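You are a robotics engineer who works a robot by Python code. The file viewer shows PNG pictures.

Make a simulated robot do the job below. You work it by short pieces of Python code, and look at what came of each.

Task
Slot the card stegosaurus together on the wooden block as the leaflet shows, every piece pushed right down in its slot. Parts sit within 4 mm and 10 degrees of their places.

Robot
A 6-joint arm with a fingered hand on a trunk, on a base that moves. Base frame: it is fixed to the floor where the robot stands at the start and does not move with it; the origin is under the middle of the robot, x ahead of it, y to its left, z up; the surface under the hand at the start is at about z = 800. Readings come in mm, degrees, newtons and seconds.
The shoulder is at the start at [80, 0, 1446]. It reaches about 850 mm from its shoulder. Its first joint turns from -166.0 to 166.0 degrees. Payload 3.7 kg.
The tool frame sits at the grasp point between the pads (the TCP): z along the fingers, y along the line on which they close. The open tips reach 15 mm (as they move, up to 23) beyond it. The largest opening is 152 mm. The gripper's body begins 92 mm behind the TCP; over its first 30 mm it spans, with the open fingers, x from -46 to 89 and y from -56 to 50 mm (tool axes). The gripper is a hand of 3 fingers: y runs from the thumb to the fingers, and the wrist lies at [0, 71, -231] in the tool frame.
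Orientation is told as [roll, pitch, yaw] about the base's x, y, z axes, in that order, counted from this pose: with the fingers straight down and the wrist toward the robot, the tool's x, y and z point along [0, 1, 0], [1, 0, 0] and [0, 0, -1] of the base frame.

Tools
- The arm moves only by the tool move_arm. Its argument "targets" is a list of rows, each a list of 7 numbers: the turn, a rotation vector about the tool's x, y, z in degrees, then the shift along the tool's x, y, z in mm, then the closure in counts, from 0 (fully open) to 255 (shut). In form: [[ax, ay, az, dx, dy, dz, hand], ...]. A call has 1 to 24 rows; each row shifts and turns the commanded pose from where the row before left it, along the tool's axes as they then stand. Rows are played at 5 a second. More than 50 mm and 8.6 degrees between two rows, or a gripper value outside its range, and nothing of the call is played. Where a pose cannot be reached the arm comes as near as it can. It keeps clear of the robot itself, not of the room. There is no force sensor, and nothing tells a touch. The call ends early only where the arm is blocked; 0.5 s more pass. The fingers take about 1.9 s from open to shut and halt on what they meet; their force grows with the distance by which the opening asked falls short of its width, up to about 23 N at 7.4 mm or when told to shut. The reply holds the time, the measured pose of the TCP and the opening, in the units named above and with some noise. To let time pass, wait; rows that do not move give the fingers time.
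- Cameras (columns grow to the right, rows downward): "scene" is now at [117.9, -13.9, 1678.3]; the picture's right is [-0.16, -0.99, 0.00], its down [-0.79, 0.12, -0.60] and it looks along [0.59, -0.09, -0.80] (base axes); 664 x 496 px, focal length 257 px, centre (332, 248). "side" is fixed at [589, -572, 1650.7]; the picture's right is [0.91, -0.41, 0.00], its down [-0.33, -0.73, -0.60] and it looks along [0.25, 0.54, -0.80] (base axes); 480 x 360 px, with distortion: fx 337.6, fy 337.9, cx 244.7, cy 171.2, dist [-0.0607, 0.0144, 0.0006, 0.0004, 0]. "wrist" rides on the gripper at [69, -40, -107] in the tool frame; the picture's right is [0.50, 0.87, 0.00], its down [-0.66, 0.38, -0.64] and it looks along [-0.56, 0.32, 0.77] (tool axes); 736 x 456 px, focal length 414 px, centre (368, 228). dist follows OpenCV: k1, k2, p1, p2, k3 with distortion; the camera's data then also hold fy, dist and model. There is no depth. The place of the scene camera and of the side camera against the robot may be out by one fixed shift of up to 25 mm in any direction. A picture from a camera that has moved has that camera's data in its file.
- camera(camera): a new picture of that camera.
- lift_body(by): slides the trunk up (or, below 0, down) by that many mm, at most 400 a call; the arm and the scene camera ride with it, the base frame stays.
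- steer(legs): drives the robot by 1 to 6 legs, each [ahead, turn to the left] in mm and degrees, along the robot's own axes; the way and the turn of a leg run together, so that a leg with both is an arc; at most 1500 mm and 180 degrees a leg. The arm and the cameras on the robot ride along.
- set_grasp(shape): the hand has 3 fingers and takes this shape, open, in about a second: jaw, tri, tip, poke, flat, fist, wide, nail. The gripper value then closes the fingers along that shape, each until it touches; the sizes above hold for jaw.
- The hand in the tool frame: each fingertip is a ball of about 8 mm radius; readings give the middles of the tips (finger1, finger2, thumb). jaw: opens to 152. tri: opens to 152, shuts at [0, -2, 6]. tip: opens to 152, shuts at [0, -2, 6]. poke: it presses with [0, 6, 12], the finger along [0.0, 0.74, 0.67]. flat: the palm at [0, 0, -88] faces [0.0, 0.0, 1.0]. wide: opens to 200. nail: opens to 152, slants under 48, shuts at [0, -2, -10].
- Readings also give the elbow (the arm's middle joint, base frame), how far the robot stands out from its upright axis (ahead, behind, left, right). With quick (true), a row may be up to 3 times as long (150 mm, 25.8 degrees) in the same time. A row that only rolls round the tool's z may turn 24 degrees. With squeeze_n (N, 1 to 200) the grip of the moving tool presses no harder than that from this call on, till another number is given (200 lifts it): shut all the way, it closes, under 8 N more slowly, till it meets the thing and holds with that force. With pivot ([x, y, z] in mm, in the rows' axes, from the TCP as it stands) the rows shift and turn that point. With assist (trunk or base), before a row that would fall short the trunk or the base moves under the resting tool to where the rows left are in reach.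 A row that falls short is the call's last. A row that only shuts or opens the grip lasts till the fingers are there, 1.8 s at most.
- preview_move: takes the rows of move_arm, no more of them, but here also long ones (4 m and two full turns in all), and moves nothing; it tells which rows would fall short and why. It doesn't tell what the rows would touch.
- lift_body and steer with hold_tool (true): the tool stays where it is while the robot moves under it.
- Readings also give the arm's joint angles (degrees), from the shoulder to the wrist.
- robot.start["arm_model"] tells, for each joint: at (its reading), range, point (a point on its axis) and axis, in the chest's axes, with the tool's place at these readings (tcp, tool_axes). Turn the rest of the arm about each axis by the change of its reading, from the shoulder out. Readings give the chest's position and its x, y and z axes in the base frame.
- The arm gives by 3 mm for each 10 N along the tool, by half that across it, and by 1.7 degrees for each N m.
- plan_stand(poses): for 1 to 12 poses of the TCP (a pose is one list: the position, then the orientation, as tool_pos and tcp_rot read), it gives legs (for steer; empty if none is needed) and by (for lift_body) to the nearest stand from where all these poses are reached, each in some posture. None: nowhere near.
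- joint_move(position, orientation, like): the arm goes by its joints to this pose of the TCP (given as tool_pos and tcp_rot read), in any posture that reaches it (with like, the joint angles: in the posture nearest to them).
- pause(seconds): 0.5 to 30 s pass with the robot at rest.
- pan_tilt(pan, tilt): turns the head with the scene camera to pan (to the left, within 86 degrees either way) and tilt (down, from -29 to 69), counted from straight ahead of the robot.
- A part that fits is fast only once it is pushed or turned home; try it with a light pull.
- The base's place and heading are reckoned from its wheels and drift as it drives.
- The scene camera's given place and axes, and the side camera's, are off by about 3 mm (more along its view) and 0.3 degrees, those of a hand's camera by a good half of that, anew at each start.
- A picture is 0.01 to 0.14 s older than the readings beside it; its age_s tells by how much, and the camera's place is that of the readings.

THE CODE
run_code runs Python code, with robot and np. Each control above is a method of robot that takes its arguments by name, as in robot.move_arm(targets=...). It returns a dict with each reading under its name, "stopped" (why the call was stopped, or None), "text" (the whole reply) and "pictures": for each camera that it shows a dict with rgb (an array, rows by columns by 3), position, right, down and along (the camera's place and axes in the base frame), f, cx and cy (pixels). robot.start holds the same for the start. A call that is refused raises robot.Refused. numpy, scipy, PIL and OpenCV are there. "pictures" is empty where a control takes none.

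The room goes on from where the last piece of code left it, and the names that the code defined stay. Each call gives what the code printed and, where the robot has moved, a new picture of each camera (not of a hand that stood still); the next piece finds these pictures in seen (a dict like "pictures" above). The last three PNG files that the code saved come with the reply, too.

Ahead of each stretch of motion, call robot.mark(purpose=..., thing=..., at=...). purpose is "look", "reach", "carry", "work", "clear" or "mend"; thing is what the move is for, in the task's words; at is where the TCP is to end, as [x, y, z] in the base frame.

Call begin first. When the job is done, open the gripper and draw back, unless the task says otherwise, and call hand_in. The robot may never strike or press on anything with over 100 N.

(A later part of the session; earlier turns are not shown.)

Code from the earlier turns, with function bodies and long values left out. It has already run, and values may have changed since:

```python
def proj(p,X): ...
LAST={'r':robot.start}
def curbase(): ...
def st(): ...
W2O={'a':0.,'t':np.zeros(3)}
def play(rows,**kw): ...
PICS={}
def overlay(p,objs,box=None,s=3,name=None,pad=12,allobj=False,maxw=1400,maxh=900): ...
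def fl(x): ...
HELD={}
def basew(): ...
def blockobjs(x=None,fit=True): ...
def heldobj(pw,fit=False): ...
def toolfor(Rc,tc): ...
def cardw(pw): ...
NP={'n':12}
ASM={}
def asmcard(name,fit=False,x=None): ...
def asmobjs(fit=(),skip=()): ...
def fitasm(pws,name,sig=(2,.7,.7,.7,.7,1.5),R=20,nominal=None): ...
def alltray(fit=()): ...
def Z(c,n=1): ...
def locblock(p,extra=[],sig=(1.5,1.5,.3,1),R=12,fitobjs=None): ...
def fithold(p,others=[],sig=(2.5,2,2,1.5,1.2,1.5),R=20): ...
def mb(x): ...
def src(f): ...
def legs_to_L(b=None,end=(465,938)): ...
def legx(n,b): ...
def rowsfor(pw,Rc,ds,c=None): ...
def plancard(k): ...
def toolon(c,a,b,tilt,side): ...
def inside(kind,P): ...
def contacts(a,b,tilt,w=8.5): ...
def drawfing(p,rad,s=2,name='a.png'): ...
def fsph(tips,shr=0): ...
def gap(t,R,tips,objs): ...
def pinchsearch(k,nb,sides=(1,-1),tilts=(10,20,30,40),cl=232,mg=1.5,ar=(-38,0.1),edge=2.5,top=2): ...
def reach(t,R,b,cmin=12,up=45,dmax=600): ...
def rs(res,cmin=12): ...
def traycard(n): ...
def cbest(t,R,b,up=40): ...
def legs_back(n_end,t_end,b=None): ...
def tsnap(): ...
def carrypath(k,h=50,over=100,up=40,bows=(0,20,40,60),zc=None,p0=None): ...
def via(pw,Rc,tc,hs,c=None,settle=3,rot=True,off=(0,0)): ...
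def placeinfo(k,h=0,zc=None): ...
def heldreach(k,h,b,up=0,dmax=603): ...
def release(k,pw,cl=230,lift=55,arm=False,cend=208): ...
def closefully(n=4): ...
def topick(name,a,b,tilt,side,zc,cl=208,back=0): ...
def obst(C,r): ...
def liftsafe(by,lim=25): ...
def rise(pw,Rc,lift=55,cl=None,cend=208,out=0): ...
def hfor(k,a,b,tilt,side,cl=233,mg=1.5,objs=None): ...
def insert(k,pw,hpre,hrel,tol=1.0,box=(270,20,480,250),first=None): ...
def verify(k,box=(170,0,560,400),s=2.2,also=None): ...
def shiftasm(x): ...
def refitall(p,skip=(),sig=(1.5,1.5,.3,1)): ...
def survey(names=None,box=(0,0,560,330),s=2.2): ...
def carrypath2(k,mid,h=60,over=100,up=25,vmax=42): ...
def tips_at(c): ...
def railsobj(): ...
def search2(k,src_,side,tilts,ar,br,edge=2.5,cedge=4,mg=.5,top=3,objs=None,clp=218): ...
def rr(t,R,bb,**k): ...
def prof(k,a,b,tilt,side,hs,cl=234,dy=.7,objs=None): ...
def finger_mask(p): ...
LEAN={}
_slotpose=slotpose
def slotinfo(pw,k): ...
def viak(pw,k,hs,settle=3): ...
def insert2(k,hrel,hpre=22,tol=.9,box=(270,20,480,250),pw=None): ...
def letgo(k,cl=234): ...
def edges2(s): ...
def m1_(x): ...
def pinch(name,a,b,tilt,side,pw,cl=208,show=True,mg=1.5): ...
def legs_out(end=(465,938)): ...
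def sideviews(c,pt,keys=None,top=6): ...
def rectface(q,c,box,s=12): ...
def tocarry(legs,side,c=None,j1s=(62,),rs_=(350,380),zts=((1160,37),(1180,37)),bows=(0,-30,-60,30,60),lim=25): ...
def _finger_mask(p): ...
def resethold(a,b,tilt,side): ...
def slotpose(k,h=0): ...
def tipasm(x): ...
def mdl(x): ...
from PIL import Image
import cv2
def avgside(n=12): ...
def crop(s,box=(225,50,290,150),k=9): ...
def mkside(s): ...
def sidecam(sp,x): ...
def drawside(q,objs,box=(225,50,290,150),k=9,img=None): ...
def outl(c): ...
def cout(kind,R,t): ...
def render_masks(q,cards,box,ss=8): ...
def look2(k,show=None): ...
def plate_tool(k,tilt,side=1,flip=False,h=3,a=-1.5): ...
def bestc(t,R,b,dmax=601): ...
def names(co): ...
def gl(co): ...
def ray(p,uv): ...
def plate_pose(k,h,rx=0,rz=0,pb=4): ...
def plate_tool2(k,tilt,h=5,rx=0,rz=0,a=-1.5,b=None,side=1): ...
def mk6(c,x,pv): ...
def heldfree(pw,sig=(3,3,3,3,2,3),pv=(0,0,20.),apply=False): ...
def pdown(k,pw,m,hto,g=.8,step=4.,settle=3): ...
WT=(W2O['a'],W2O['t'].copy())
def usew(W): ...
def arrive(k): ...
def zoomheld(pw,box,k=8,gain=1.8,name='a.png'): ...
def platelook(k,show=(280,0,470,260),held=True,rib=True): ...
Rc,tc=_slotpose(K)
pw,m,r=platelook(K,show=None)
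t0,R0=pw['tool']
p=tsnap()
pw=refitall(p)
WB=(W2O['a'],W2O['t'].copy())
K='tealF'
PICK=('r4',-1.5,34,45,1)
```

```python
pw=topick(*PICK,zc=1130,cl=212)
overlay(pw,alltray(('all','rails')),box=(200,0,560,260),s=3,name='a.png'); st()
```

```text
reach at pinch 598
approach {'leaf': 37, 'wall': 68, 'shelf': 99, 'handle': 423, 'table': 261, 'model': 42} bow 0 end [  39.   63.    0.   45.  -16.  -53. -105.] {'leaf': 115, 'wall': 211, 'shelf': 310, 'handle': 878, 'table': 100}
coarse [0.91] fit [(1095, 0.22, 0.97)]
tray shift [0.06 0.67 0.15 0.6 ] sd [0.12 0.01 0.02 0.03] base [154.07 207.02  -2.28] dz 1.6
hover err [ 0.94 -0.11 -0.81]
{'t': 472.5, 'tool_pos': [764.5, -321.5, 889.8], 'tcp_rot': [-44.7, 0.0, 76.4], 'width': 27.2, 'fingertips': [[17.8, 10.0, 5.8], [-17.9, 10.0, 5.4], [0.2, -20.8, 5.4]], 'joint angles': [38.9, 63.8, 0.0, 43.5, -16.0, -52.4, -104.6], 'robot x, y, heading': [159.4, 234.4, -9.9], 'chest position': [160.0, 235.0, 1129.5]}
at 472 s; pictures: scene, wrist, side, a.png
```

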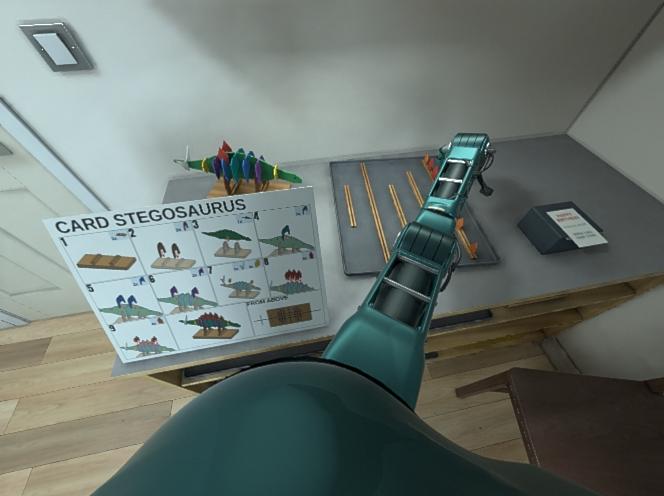

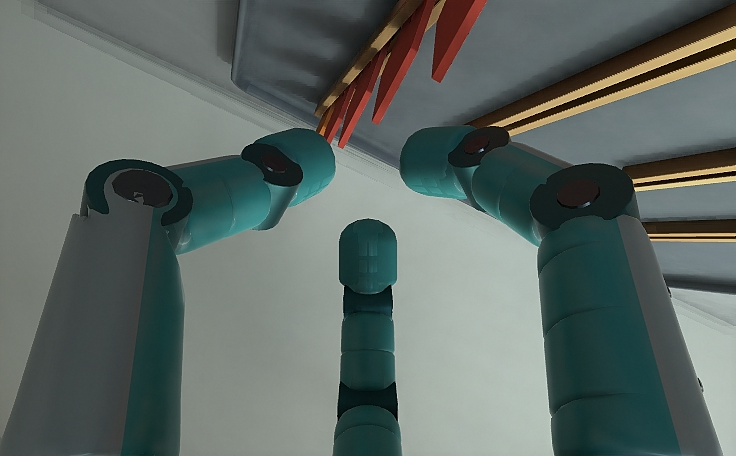

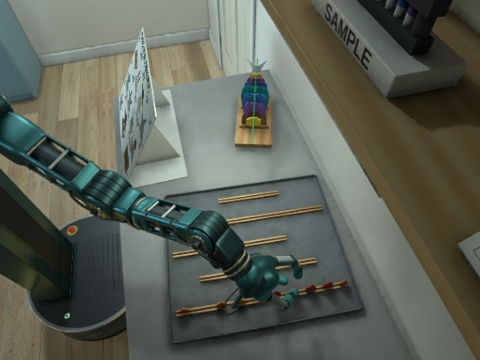

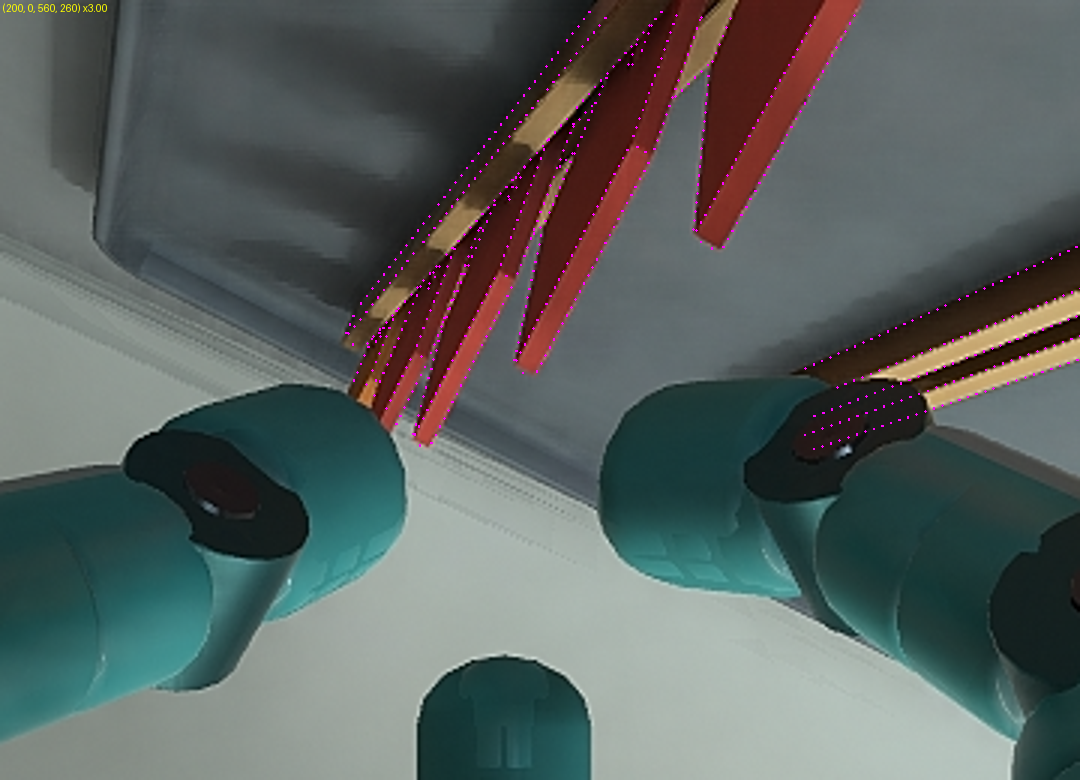

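```python
pw=pinch(*PICK,pw,cl=212)
WT=(W2O['a'],W2O['t'].copy())
ims=[robot.camera(camera='scene')['pictures']['scene']['rgb'].astype(float) for i in range(10)]
im=np.mean(ims,0)[235:380,70:335]
Image.fromarray(cv2.resize(np.clip(im*1.15,0,255).astype(np.uint8),None,fx=5,fy=5,interpolation=cv2.INTER_CUBIC)).save('b.png')
```

```text
nearest rail6 6.5
coarse [0.85] fit [(1018, 0.22, 0.93)]
tray shift [ 0.03 -1.06 -0.03 -0.37] sd [0.06 0.01 0.01 0.02] base [153.78 207.64  -2.25] dz 1.2
piece [ 0.57  0.23 -0.55] [(301, 0.13, 0.99)]
err [-1.47 -1.23  1.06] [0.13 0.07 0.11]
[[5.2, 3.5, 5.0], [-6.1, 3.0, 4.2], [-0.5, -9.4, 4.9]]
held fit [(159, 0.15, 0.88)] q 0.96 change [-0.5  -0.15  0.75 -0.23  1.21  1.28] | pinch in card [-1.27 -1.19 32.71], normal in tool [0.014, 1.0, -0.001], tilt -44.9
[[5.2, 3.5, 5.0], [-6.1, 3.0, 4.2], [-0.5, -9.4, 4.9]]
at 476 s; pictures: scene, wrist, side, a.png, b.png
```

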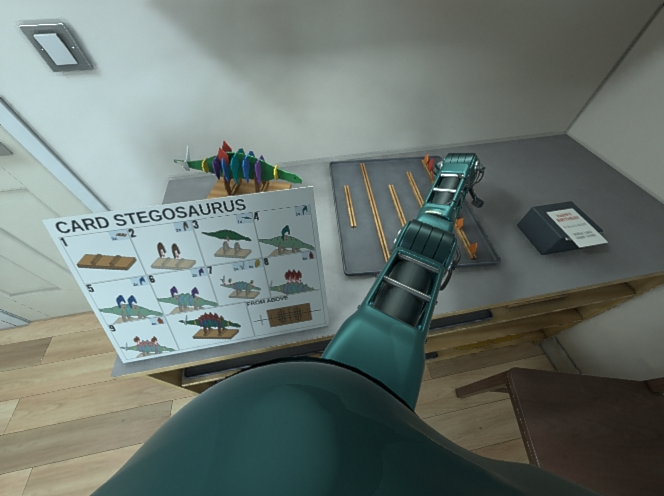

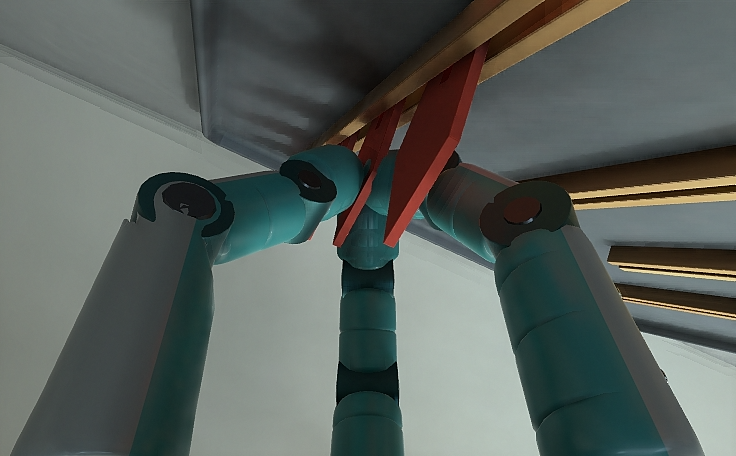

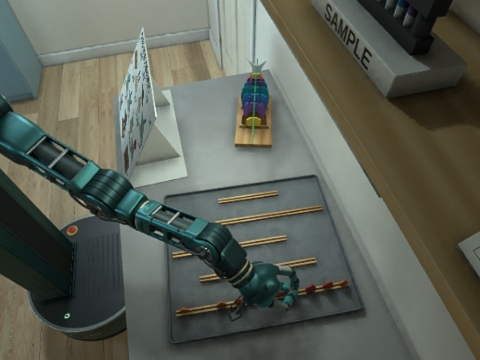

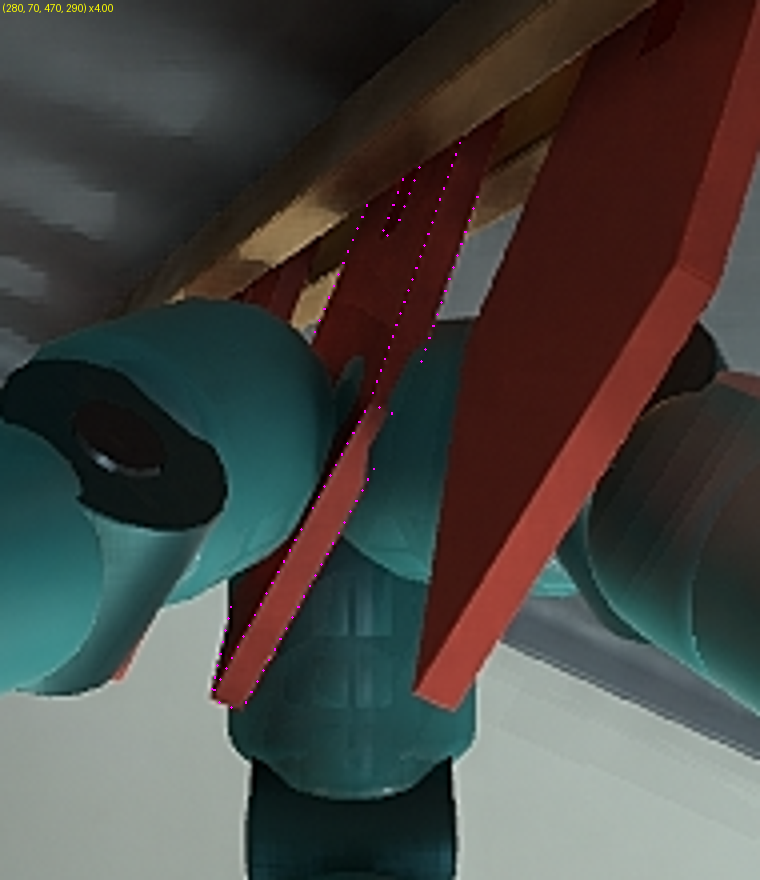

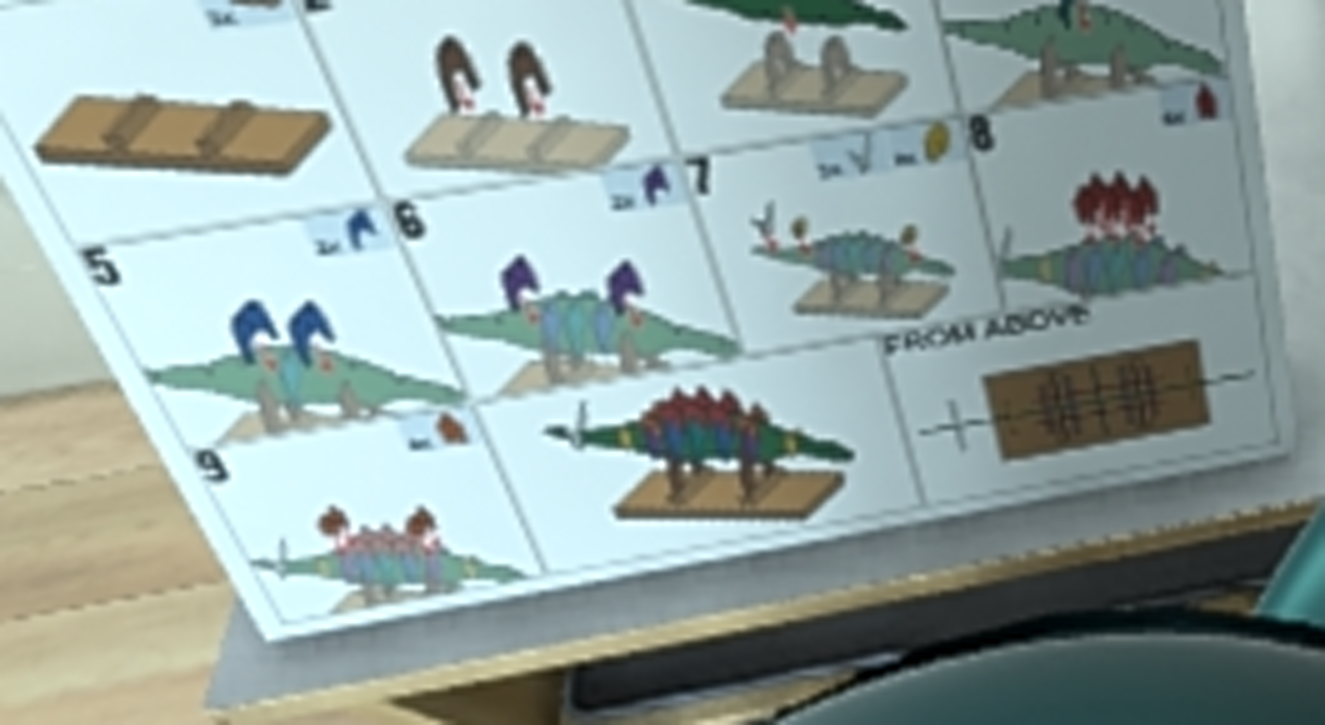

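```python
usew(WB); LEAN.pop(K,None)
for zc in (1385,1395,1405):
    print(zc); 
    for h in (40,7): 
        try: placeinfo(K,h,zc)
        except Exception as e: print(e)
out=carrypath(K,h=42,over=85,up=0,bows=(-20,0,20,40),zc=1398)
```

```text
1385
h 40 reach 578 [  -2.   47.    0.   50.   23.  -44. -151.] {'leaf': 39, 'wall': 112, 'shelf': 160, 'handle': 440, 'table': 221} open {} shut {}
h 7 reach 591 [  -2.   48.    0.   41.   28.  -36. -156.] {'leaf': 36, 'wall': 112, 'shelf': 192, 'handle': 440, 'table': 188} open {'body': 4.8, 'teal': 3.6, 'blueH': 8.1, 'blueTF': 11.8} shut {'body': 7.8, 'teal': 6.0, 'blueH': 11.5}
1395
h 40 reach 581 [  -2.   47.    0.   47.   24.  -42. -152.] {'leaf': 47, 'wall': 112, 'shelf': 160, 'handle': 440, 'table': 221} open {} shut {}
h 7 reach 595 [  -2.   49.    0.   37.   30.  -34. -159.] {'leaf': 45, 'wall': 112, 'shelf': 192, 'handle': 440, 'table': 188} open {'body': 4.8, 'teal': 3.6, 'blueH': 8.1, 'blueTF': 11.8} shut {'body': 7.8, 'teal': 6.0, 'blueH': 11.5}
1405
h 40 reach 585 [  -2.   47.    0.   45.   26.  -39. -154.] {'leaf': 55, 'wall': 112, 'shelf': 160, 'handle': 440, 'table': 221} open {} shut {}
h 7 reach 599 [  -2.   50.    0.   32.   33.  -31. -162.] {'leaf': 54, 'wall': 112, 'shelf': 192, 'handle': 440, 'table': 188} open {'body': 4.8, 'teal': 3.6, 'blueH': 8.1, 'blueTF': 11.8} shut {'body': 7.8, 'teal': 6.0, 'blueH': 11.5}
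-20 {'leaf': 49, 'wall': 94, 'shelf': 111, 'handle': 440, 'table': 223, 'model': 32, 'held': 42, 'd': 598} 19
0 {'leaf': 49, 'wall': 94, 'shelf': 95, 'handle': 440, 'table': 223, 'model': 32, 'held': 43, 'd': 597} 19
20 {'leaf': 49, 'wall': 94, 'shelf': 78, 'handle': 440, 'table': 223, 'model': 32, 'held': 46, 'd': 597} 18
40 {'leaf': 49, 'wall': 94, 'shelf': 61, 'handle': 440, 'table': 223, 'model': 32, 'held': 48, 'd': 597} 18
at 476 s; pictures: none, as the robot has not moved
```

```python
robot.mark(purpose='carry',thing='red plate',at=fl(toolfor(*slotpose(K,7))[0]))
liftsafe(1396-curbase()[1])
out=carrypath(K,h=42,over=85,up=0,bows=(0,)); assert out[0][0]>33
r=play(out[0][2]+Z(253,3)); print(r.get('stopped'))
def arrive(k,show=(230,0,560,260)):
    p=tsnap(); Hb=dict(HELD); HELD.clear(); pw=locblock(p,asmobjs(('all',)),sig=(4,4,.5,2.5),R=20); HELD.update(Hb)
    fithold(pw,blockobjs(fit=False)+asmobjs(),sig=(3,3,3,2,1.5,3),R=25); pw=refitall(p); LAST['pw']=pw
    for i in range(5):
        x=heldfree(pw,apply=True)
        if np.abs(x).max()<.3: break
    fitasm([pw],k[:-1],sig=(.7,1,3,.5,.15,.4),R=6)
    m,r=slotinfo(pw,k)
    overlay(pw,blockobjs()+asmobjs(('all',))+[heldobj(pw,True)],box=show,s=3.4,name='a.png'); return pw,m,r
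pw,m,r=arrive(K); st()
```

```text
trunk 1130 by 266 {'leaf': 123, 'wall': 193, 'shelf': 126, 'handle': 879, 'table': 80}
0 {'leaf': 47, 'wall': 93, 'shelf': 95, 'handle': 440, 'table': 223, 'model': 32, 'held': 43, 'd': 600} 19
None
block fit [(872, 0.29, 0.94)] shift [-0.65  0.18 -0.12 -1.   -0.   -0.18]
held fit [(208, 0.13, 0.92)] q 0.96 change [ 0.43  0.14  0.34 -0.82 -0.28  0.02] | pinch in card [-0.45 -0.92 32.69], normal in tool [0.013, 1.0, -0.01], tilt -45.1
refit [(871, 0.31, 0.95)] [-0.01  0.08  0.01 -0.08  0.06 -0.04  0.07  0.    0.26] body at [-1.44 -0.28 53.51]
free held fit [(444, 0.1, 0.96)] [ 0.01 -0.01  0.02 -0.09 -0.02  0.04] sd [0.09 0.34 0.08 0.24 0.06 0.09]
pinch in card [-0.36 -0.89 32.65], normal in tool [0.013, 1.0, -0.011], tilt -45.0
coarse [0.93] fit [(209, 0.14, 0.99)]
teal change [ 0.08 -0.08 -0.04  0.01  0.02  0.  ] sd [0.25 0.09 0.14 0.13 0.15 0.19] -> at [-1.17 -1.41 65.47] rot [ 0.11 -0.14 -1.96] off [-0.87 -1.61 -0.13]
tealF at slot (along,across,height) [ 0.61  0.82 40.87] rot [0.13 0.36 0.54]
{'t': 485.0, 'tool_pos': [912.2, 254.5, 1011.8], 'tcp_rot': [-44.7, -0.2, 150.7], 'width': 5.8, 'fingertips': [[5.2, 3.5, 5.0], [-6.1, 3.0, 4.2], [-0.5, -9.4, 4.9]], 'joint angles': [-1.6, 46.9, 0.0, 47.9, 24.0, -41.9, -151.8], 'robot x, y, heading': [159.4, 234.4, -9.9], 'chest position': [161.0, 236.0, 1395.9]}
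at 485 s; pictures: scene, wrist, side, a.png
```

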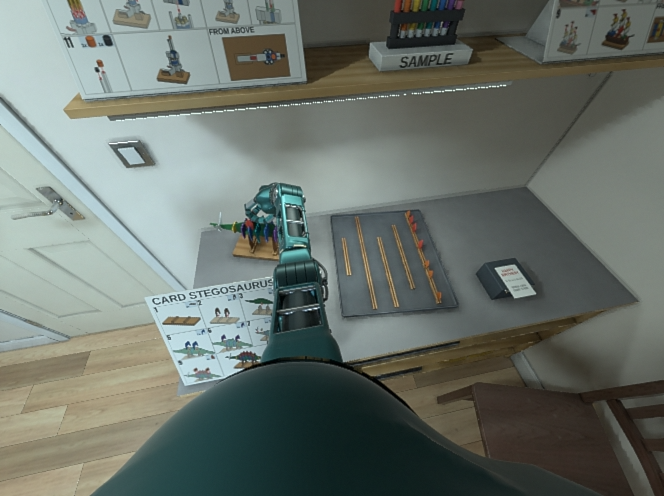

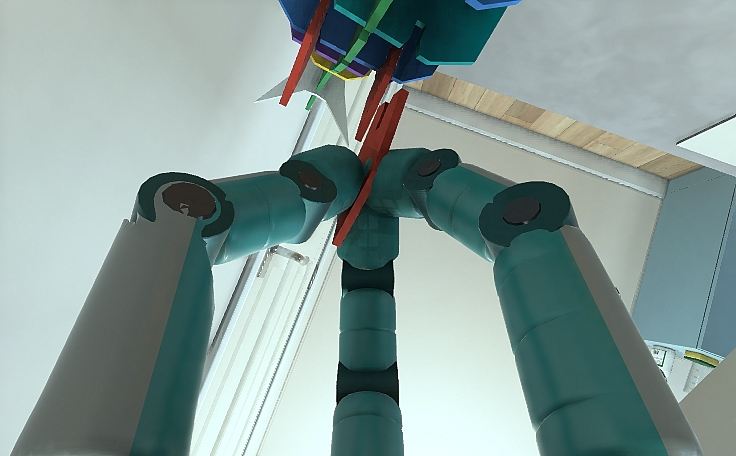

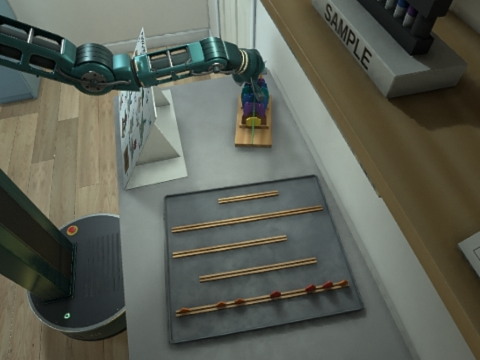

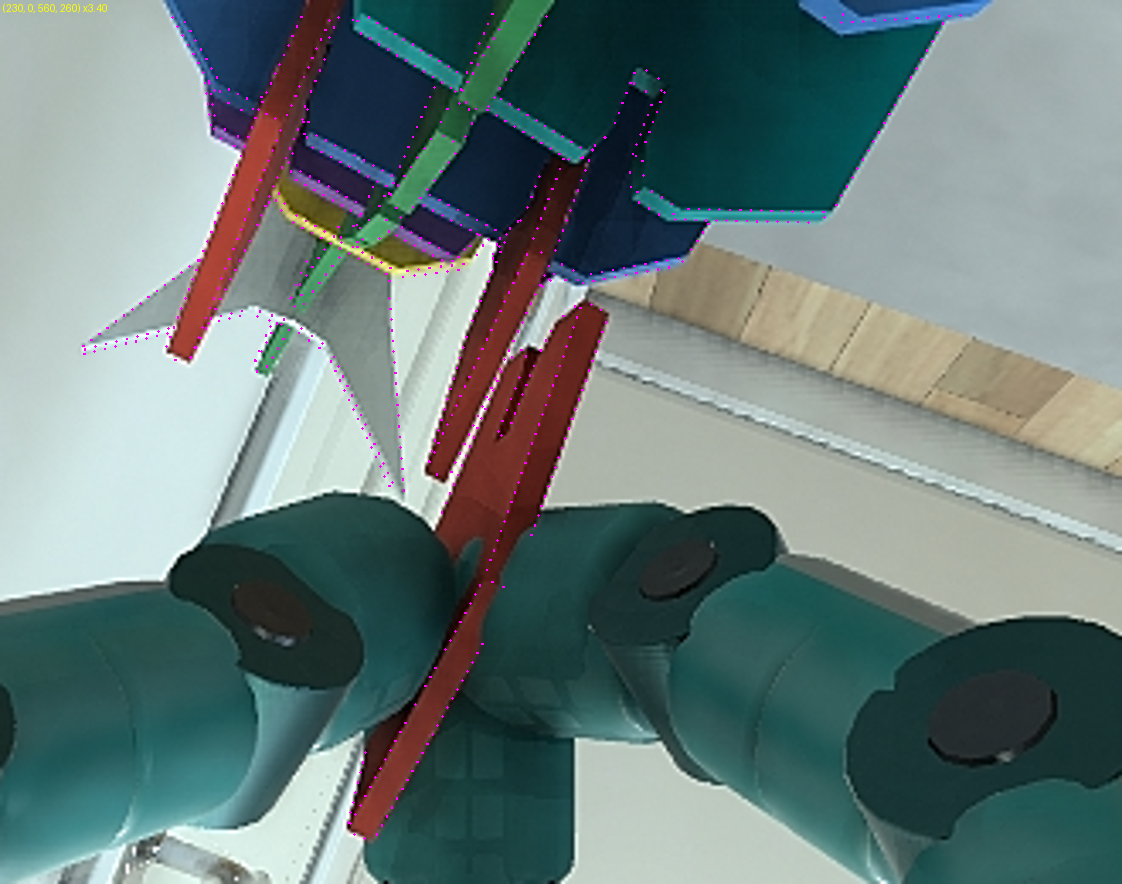

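```python
def platelook(k,show=(280,0,470,260),rib=True):
    p=tsnap(); pw=refitall(p)
    x=heldfree(pw,sig=(1.5,1.5,1.5,.3,.5,1.5))
    if np.abs(x[:3]).max()>1 or np.abs(x[3:]).max()>.6:
        print('hold changed')
        for i in range(3): heldfree(pw,sig=(1.5,1.5,1.5,.5,.5,1.5),apply=True)
    if rib: fitasm([pw],k[:-1],sig=(.4,.7,2,.4,.1,.2),R=6)
    LAST['pw']=pw; m,r=slotinfo(pw,k)
    if show: overlay(pw,blockobjs()+asmobjs(('all',))+[heldobj(pw,True)],box=show,s=3.4,name='a.png')
    return pw,m,r
viak(pw,K,[33,24.5])
pw,m,r=platelook(K)
if abs(m[:2]).max()<1.4 and abs(r).max()<1.5:
    pdown(K,pw,m,13.5); pw,m,r=platelook(K)
```

```text
refit [(926, 0.26, 0.87)] [-0.48  0.83  0.25 -0.19  0.09 -0.05  0.53  0.03  0.1 ] body at [-0.91 -0.22 53.51]
free held fit [(440, 0.13, 0.94)] [-0.09  0.22 -0.22 -0.09 -0.04 -0.02] sd [0.1  0.41 0.1  0.18 0.05 0.07]
coarse [0.94] fit [(314, 0.15, 0.98)]
teal change [ 0.2  -0.05 -0.24  0.05  0.04  0.11] sd [0.15 0.08 0.16 0.09 0.1  0.08] -> at [-0.61 -1.43 65.57] rot [ 0.3  -0.09 -2.2 ] off [-0.31 -1.63 -0.03]
tealF at slot (along,across,height) [ 0.23  0.65 23.79] rot [ 0.2   0.18 -0.29]
refit [(867, 0.37, 0.84)] [-1.24  0.12  0.11  0.63  0.36 -0.18 -0.45  0.05  0.14] body at [-1.37 -0.13 53.51]
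free held fit [(406, 0.17, 0.94)] [-0.07  0.5  -0.29 -0.13  0.01 -0.04] sd [0.16 0.64 0.14 0.17 0.05 0.08]
coarse [0.96] fit [(287, 0.16, 0.97)]
teal change [ 0.18 -0.04  0.09  0.    0.02  0.01] sd [0.15 0.08 0.18 0.08 0.1  0.06] -> at [-1.04 -1.37 65.58] rot [ 0.48  0.   -2.11] off [-0.74 -1.57 -0.02]
tealF at slot (along,across,height) [-0.89 -1.19 13.43] rot [ 0.11 -0.12 -0.5 ]
at 488 s; pictures: scene, wrist, side, a.png
```

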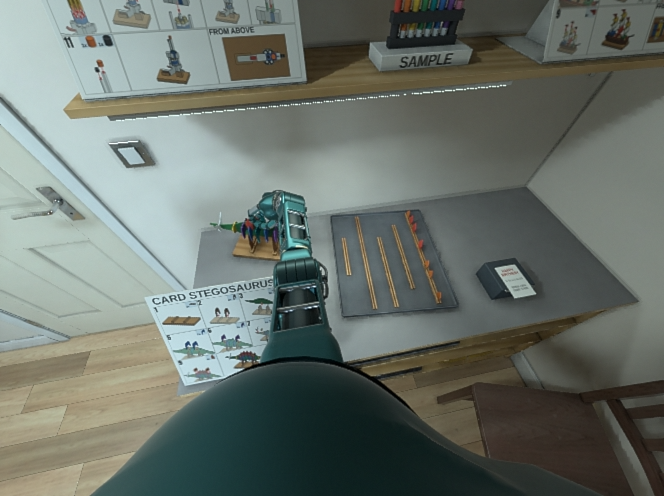

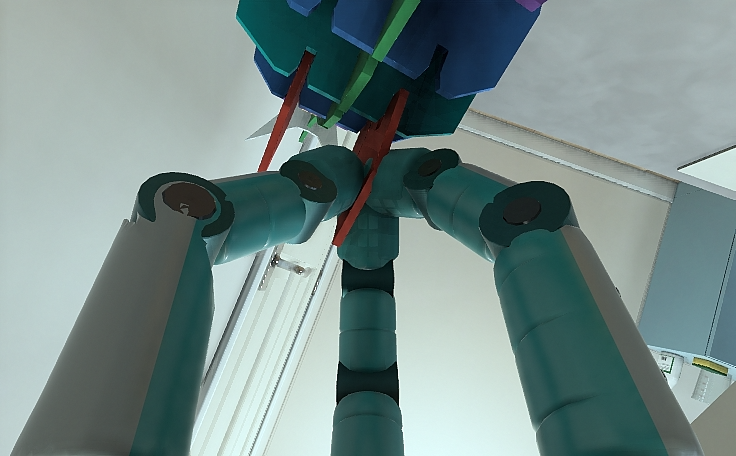

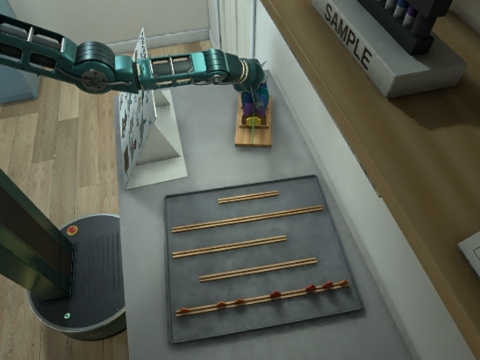

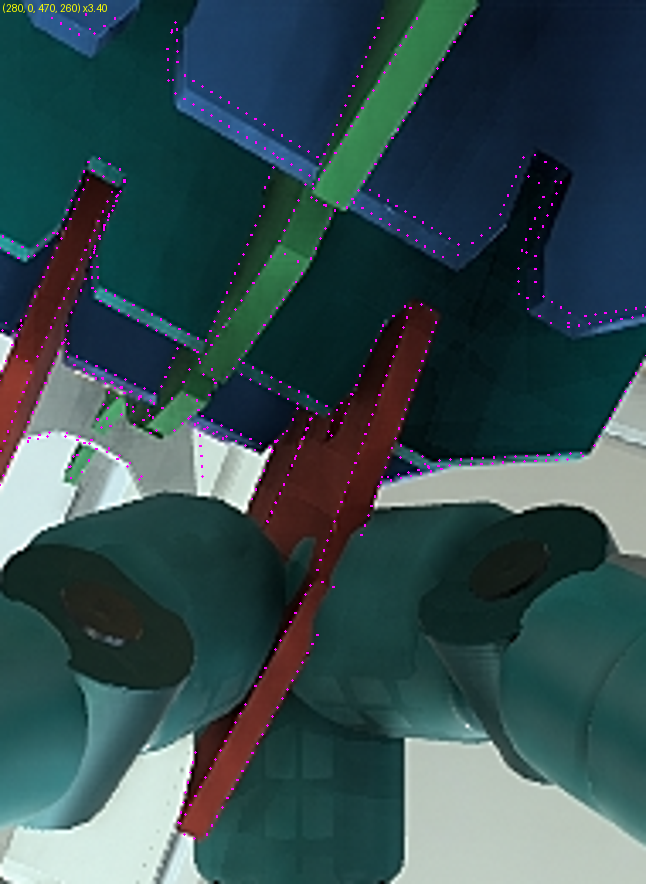

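```python
def zoom2(pw,box,names,k=8,gain=2.5,name='a.png',gam=.6):
    im=cv2.resize(pw['rgb'][box[1]:box[3],box[0]:box[2]],None,fx=k,fy=k,interpolation=cv2.INTER_CUBIC).astype(float); im=(np.clip(im*gain/255,0,1)**gam*255).astype(np.uint8); im0=im.copy()
    cs=[(ASM[n][0],asmcard(n)) for n in names]+([(HELD['kind'],cardw(pw))] if HELD.get('kind') else [])
    for kind,c in cs:
        for sgn in(-1,1):
            uv=proj(pw,cout(kind,c.R,c.t+c.R[:,1]*1.4*sgn)); cv2.polylines(im,[((uv-box[:2]+.5)*k).astype(np.int32)],True,(0,255,255) if sgn<0 else (255,255,255),1)
    Image.fromarray(np.hstack([im0,im])).save(name)
zoom2(pw,(345,75,425,165),['teal'],k=8,gain=2)
for k in ('blueH',): fitasm([pw],k,sig=(.7,1,3,.5,.2,1.),R=8)
pw=refitall(PICS['w%d'%NP['n']]); fitasm([pw],'teal',sig=(.4,.7,2,.4,.1,.2),R=6); m,r=slotinfo(pw,K); LAST['pw']=pw
```

```text
coarse [0.83] fit [(274, 0.2, 0.91)]
blueH change [ 0.41 -1.51 -0.8   0.74  0.09  0.85] sd [0.18 0.07 0.13 0.08 0.18 0.08] -> at [-30.82  -1.42  68.85] rot [ 0.68 -0.01 -3.01] off [-0.97 -1.62  0.85]
refit [(965, 0.25, 0.93)] [ 0.07  0.14  0.    0.05  0.2  -0.1   0.15 -0.   -0.02] body at [-1.21 -0.14 53.51]
coarse [0.97] fit [(283, 0.15, 0.97)]
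teal change [ 0.07  0.02  0.01 -0.01  0.03 -0.03] sd [0.15 0.08 0.18 0.08 0.1  0.06] -> at [-0.86 -1.36 65.55] rot [ 0.55  0.01 -2.1 ] off [-0.56 -1.56 -0.05]
tealF at slot (along,across,height) [-0.87 -1.18 13.42] rot [ 0.1   0.13 -0.51]
at 488 s; pictures: a.png
```

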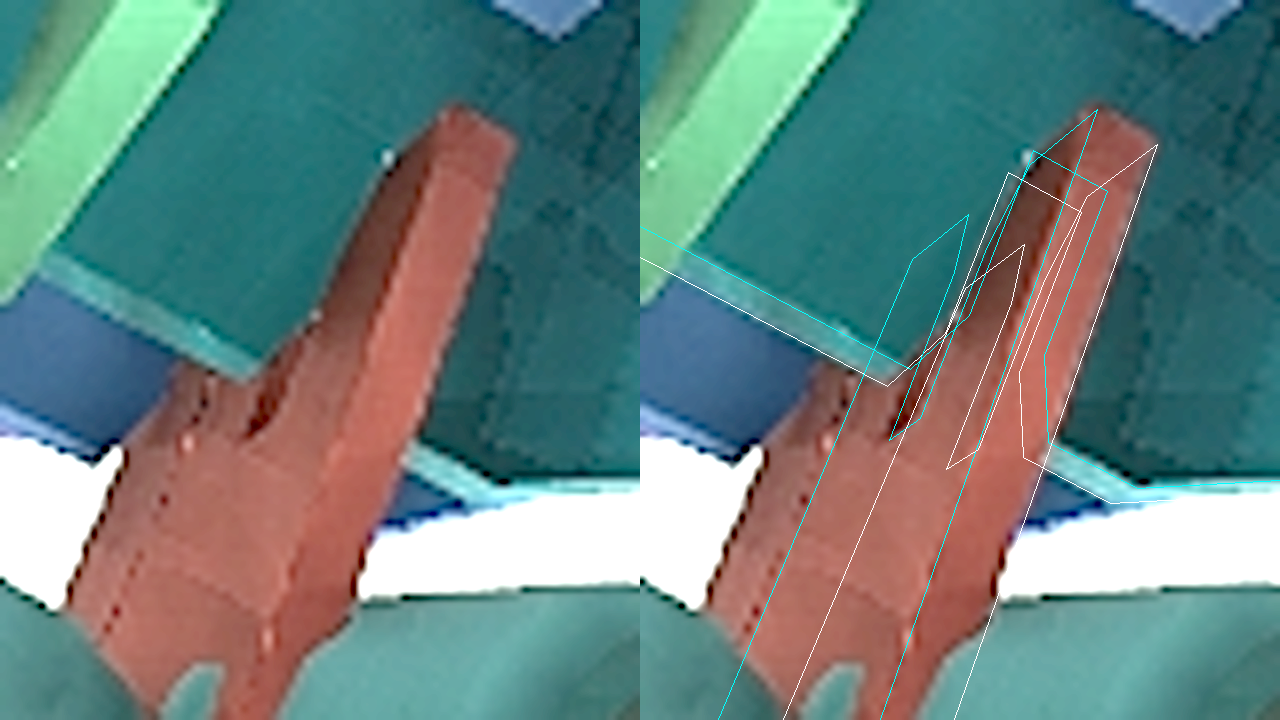

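```python
pdown(K,pw,m,7.3,g=.75,step=3)
pw,m,r=platelook(K)
print({a:v for a,v in gap(*pw['tool'],tips_at(230),asmobjs()).items() if v<10})
```

```text
refit [(912, 0.32, 0.9)] [-0.26  0.12  0.12 -1.38  0.22 -0.12  0.01  0.01  0.21] body at [-1.2  -0.07 53.51]
free held fit [(364, 0.15, 0.96)] [-0.02  0.54 -0.28 -0.14  0.03 -0.11] sd [0.13 0.51 0.13 0.24 0.06 0.07]
coarse [0.95] fit [(242, 0.15, 0.98)]
teal change [-0.08 -0.14 -2.37  0.33  0.03  0.01] sd [0.15 0.08 0.18 0.07 0.1  0.06] -> at [-0.83 -1.66 65.56] rot [ 0.47  0.09 -4.48] off [-0.53 -1.86 -0.04]
tealF at slot (along,across,height) [-0.72 -0.57  7.26] rot [0.06 0.12 1.85]
{'body': 5.0, 'teal': 3.7, 'blueH': 7.5}
at 490 s; pictures: scene, wrist, side, a.png
```

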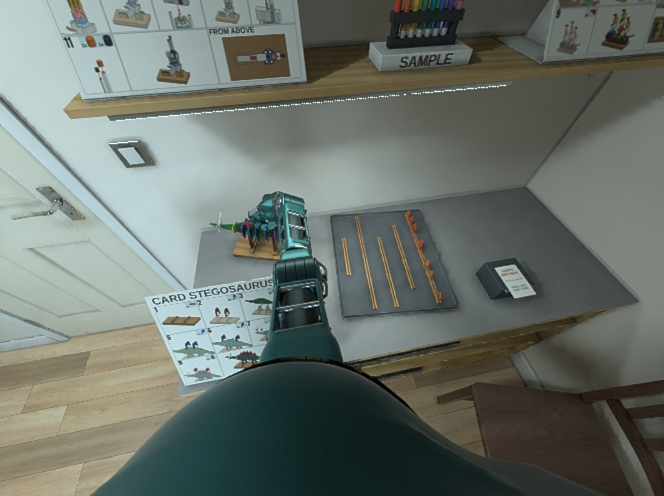

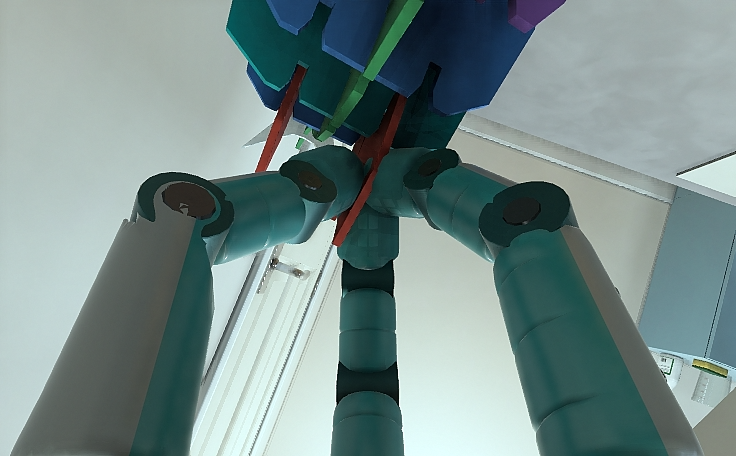

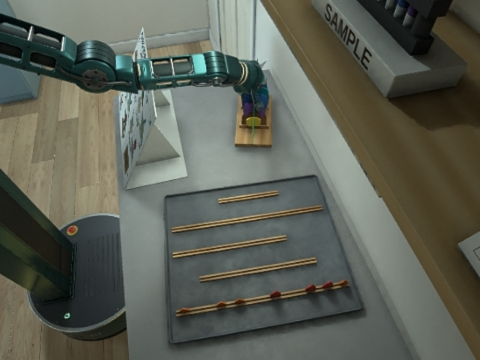

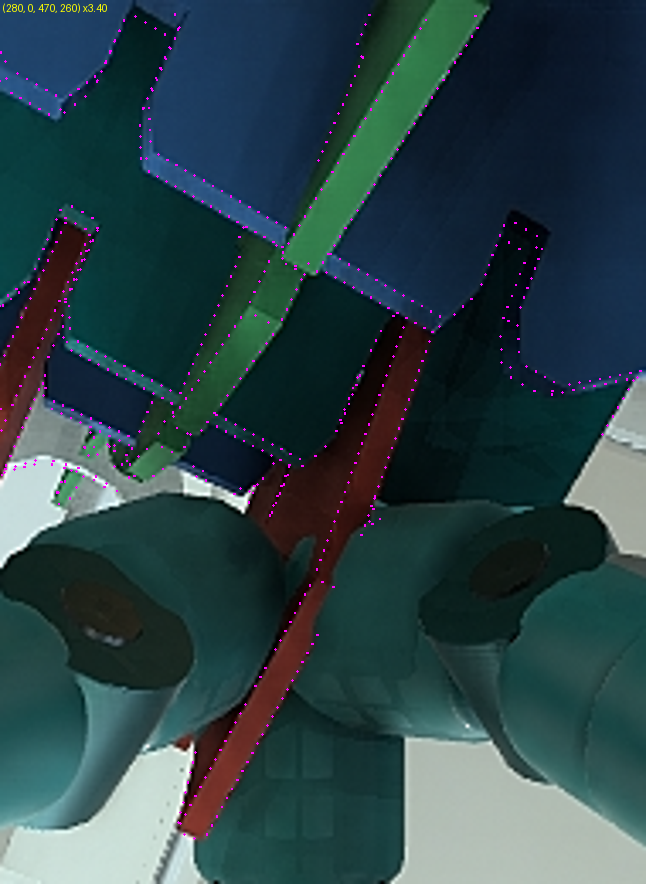

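```python
def pushray(pw,d):
    c=cardw(pw); v=c.w([0,0,15])-pw['position']; v/=np.linalg.norm(v); HELD['t']=HELD['t']+pw['tool'][1].T@v*d
pushray(pw,1.2); m,r=slotinfo(pw,K)
Rc,tc=_slotpose(K)
play(rowsfor(pw,Rc,[(-1.8,.1,-1.5)],c=253)+Z(253,3))
pw,m,r=platelook(K)
print({a:v for a,v in gap(*pw['tool'],tips_at(230),asmobjs()).items() if v<10})
```

```text
tealF at slot (along,across,height) [ 0.36 -0.25  6.85] rot [0.06 0.12 1.85]
refit [(877, 0.29, 0.87)] [ 2.08 -0.35 -0.1   0.61  0.26 -0.13  0.61 -0.08 -0.52] body at [-0.6  -0.29 53.51]
free held fit [(372, 0.14, 0.97)] [ 0.07 -0.16 -0.17 -0.19 -0.16  0.42] sd [0.14 0.52 0.12 0.26 0.07 0.08]
coarse [0.93] fit [(252, 0.17, 0.98)]
teal change [ 0.1   0.31  3.21 -0.67  0.02 -0.18] sd [0.15 0.09 0.21 0.07 0.1  0.06] -> at [-0.15 -1.11 65.39] rot [ 0.58 -0.13 -1.26] off [ 0.15 -1.31 -0.21]
tealF at slot (along,across,height) [0.18 0.29 5.49] rot [ 0.16  0.12 -1.46]
{'body': 3.6, 'teal': 2.8, 'blueH': 6.6}
at 491 s; pictures: scene, wrist, side, a.png
```

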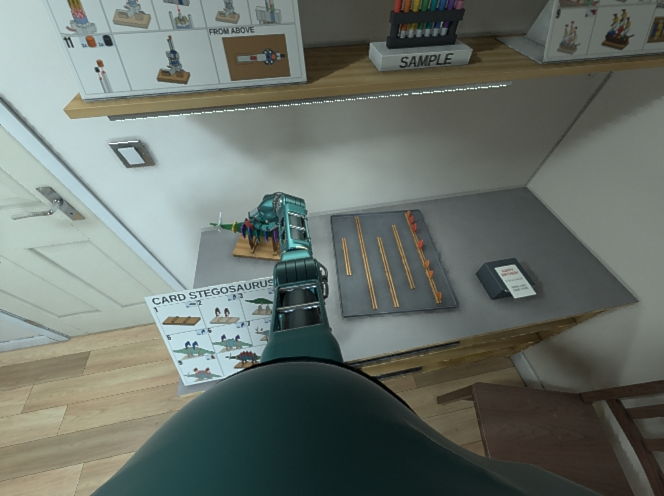

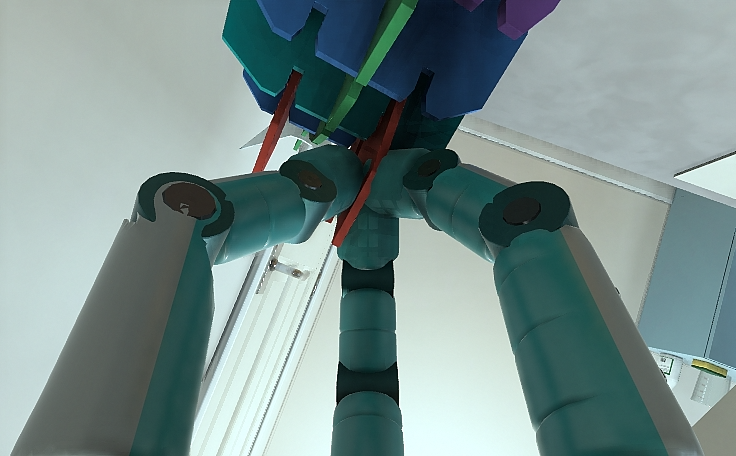

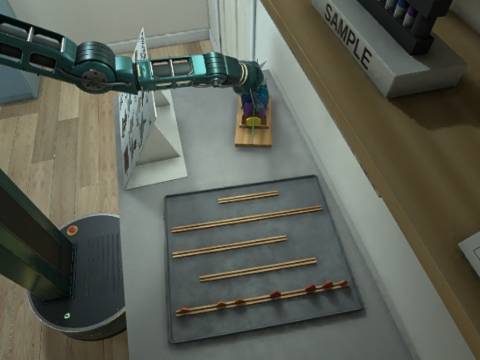

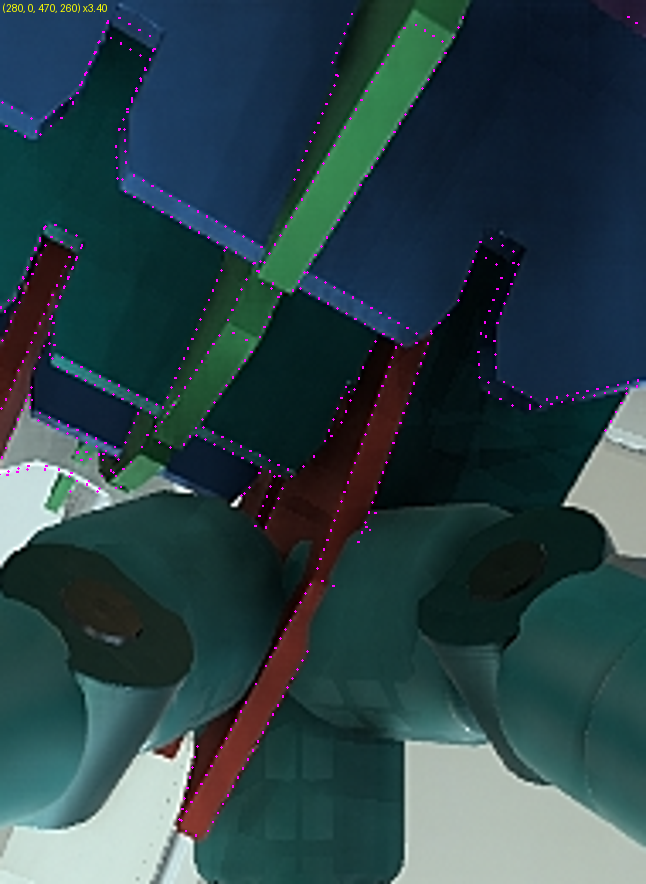

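```python
Rc,tc=_slotpose(K)
letgo(K,cl=231)
pw=verify(K,box=(250,0,500,280),s=3.2)
t0,R0=pw['tool']
for u in (0,5,10,20,30): print(u,{a:v for a,v in gap(t0+Rc@[0,0,u],R0,LAST['r']['fingertips'],asmobjs()).items() if v<8})
```

```text
open [[12.7, 7.0, 6.5], [-13.3, 7.1, 5.6], [-0.2, -15.5, 5.7]]
block fit [(825, 0.33, 0.82)] shift [-0.03  0.23 -0.01 -0.09  0.14 -0.14]
refit [(820, 0.33, 0.82)] [-0.01 -0.07  0.01 -0.03  0.24 -0.12 -0.06 -0.    0.07] body at [-0.66 -0.27 53.51]
coarse [0.92] fit [(152, 0.12, 0.99)]
tealF change [-1.52  0.07  1.01 -0.01 -0.03  0.04] sd [0.17 0.66 0.16 0.44 0.12 0.13] -> at [ -0.34  14.91 111.61] rot [-1.58 -0.5  -0.26] off [-0.04 -1.29 -0.19]
0 {'body': 4.0, 'teal': 2.2, 'blueH': 6.7, 'tealF': -0.1}
5 {'teal': 5.8, 'tealF': -0.2}
10 {'tealF': -0.2}
20 {'tealF': 1.6}
30 {'tealF': 5.0}
at 493 s; pictures: scene, wrist, side, a.png
```

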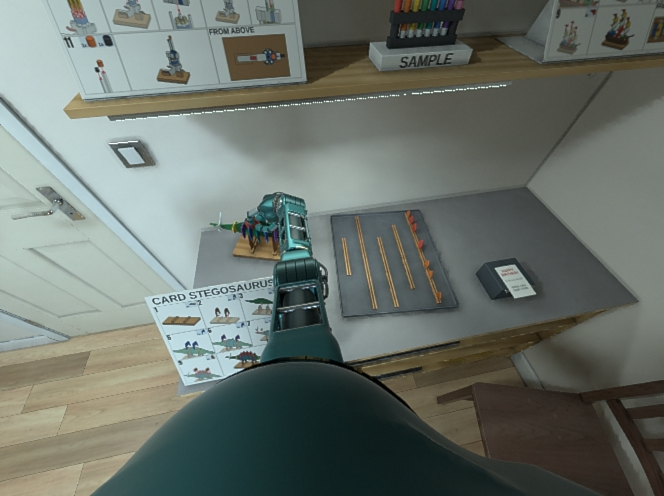

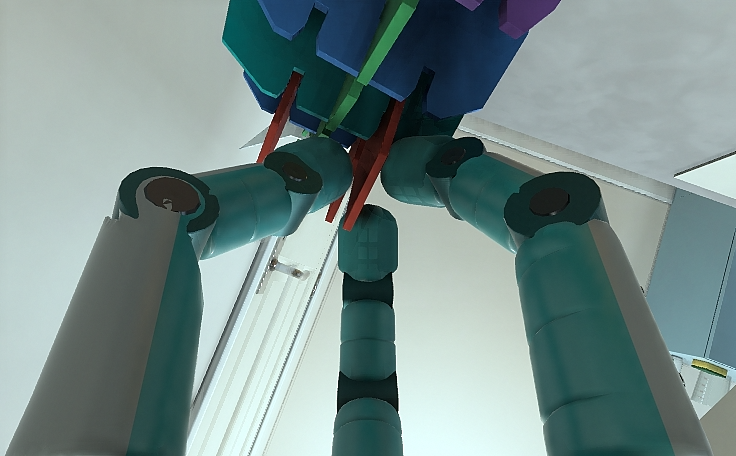

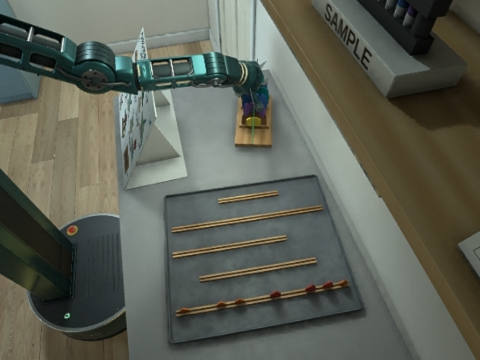

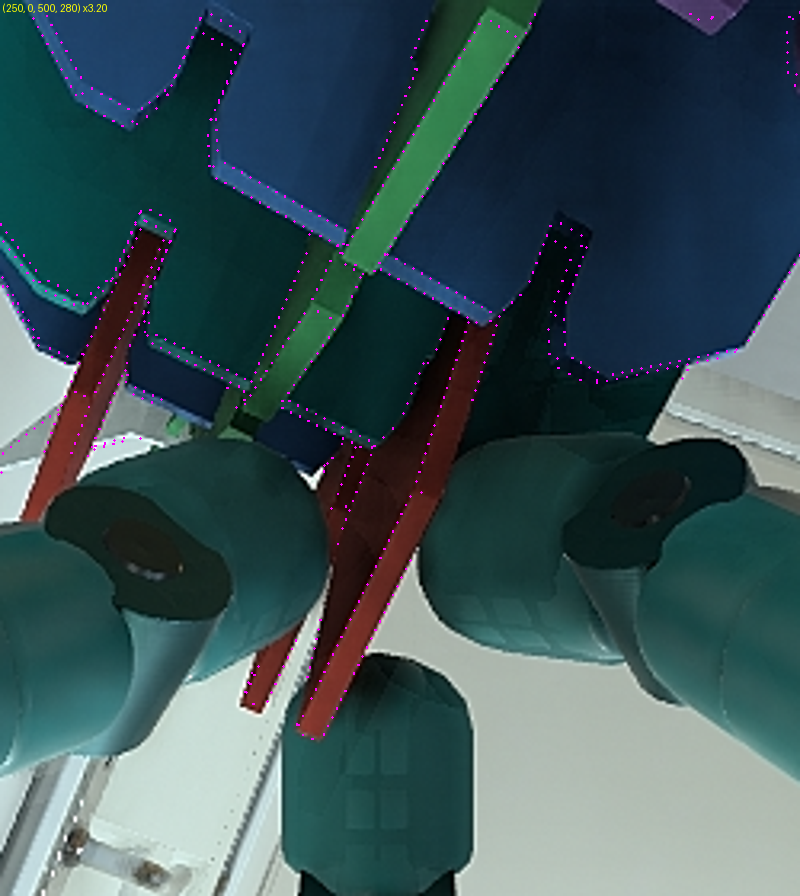

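```python
def rise2(pw,k,side=.6,cs=(227,222,218,212),us=(5,12,17,16)):
    Rc,tc=_slotpose(k); t0,R0=pw['tool']; u=0; rows=[]
    for i,(c_,d_) in enumerate(zip(cs,us)):
        u+=d_; g={a:v for a,v in gap(t0+Rc@[0,side,u],R0,tips_at(c_),asmobjs()).items() if v<4}; print(u,g); assert min(list(g.values())+[9])>-.3
        rows+=rowsfor(pw,Rc,[(0,side if i==0 else 0,d_)],c=c_)
    play(rows+Z(cs[-1],2))
rise2(pw,K)
p=tsnap(); pw=refitall(p)
for k in ('teal','tealF','blueTF','blueTW'): fitasm([pw],k,sig=(1.5,1.5,2,.5,.4,.7),R=8)
overlay(pw,blockobjs()+asmobjs(('all',)),box=(230,0,550,220),s=3.2,name='b.png')
WB=(W2O['a'],W2O['t'].copy()); usew(WT)
K='tealW'; PICK=('r3',-1.0,37,32,1)
print(rr(*toolon(traycard('r3'),*PICK[1:]),basew()))
pw=topick(*PICK,zc=1160,cl=212)
overlay(pw,alltray(('all','rails')),box=(200,0,560,260),s=3,name='a.png'); st()
```

```text
5 {'tealF': 1.3}
17 {'tealF': 3.6}
34 {}
50 {}
refit [(767, 0.27, 0.94)] [ 0.86 -0.17 -0.38 -0.45  0.11 -0.06  0.24 -0.03  0.09] body at [-0.42 -0.28 53.51]
coarse [0.97] fit [(85, 0.15, 1.0)]
teal change [-0.95 -1.23  1.39  0.86  0.01 -0.66] sd [0.51 0.27 0.36 0.31 0.38 0.42] -> at [ 0.02 -2.   64.73] rot [-0.38 -1.2   0.13] off [ 0.32 -2.2  -0.87]
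coarse [0.8] fit [(134, 0.16, 0.97)]
tealF change [ 0.1  -0.02  0.1  -0.17 -0.01  0.02] sd [0.22 0.88 0.17 0.45 0.13 0.4 ] -> at [ -0.27  14.8  111.65] rot [-1.4  -0.52 -0.16] off [ 0.03 -1.4  -0.15]
coarse [0.91] fit [(121, 0.13, 0.99)]
blueTF change [-0.32  0.33  0.01  0.05 -0.18  0.47] sd [0.18 1.03 0.19 0.48 0.1  0.42] -> at [ 29.96  14.9  107.4 ] rot [-0.32  0.43  3.16] off [ 0.36 -1.3  -0.6 ]
coarse [1.0] fit [(106, 0.12, 0.96)]
blueTW change [-0.29 -0.1   0.63 -0.05 -0.15  0.02] sd [0.17 0.96 0.17 0.47 0.1  0.43] -> at [ 31.14 -17.15 108.61] rot [-0.05 -1.84  4.4 ] off [ 1.54 -1.35  0.61]
c76@1170(1050-1170 m42)
reach at pinch 597
approach {'leaf': 52, 'wall': 105, 'shelf': 85, 'handle': 463, 'table': 241, 'model': 35} bow 0 end [  39.   64.    0.   44.  -19.  -62. -112.] {'leaf': 123, 'wall': 241, 'shelf': 276, 'handle': 875, 'table': 122}
coarse [0.92] fit [(1021, 0.18, 0.97)]
tray shift [-0.25  0.61  0.03 -0.89] sd [0.12 0.02 0.02 0.03] base [155.78 209.03  -2.28] dz 0.3
hover err [ 1.62 -1.83  1.03]
{'t': 500.5, 'tool_pos': [727.1, -313.2, 896.4], 'tcp_rot': [-32.1, 0.4, 76.9], 'width': 26.5, 'fingertips': [[17.6, 10.8, 6.3], [-18.1, 11.0, 5.5], [-0.2, -20.4, 6.4]], 'joint angles': [38.9, 64.6, 0.0, 43.2, -19.3, -61.5, -111.6], 'robot x, y, heading': [159.4, 234.4, -9.9], 'chest position': [161.7, 236.3, 1160.1]}
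at 501 s; pictures: scene, wrist, side, b.png, a.png
```

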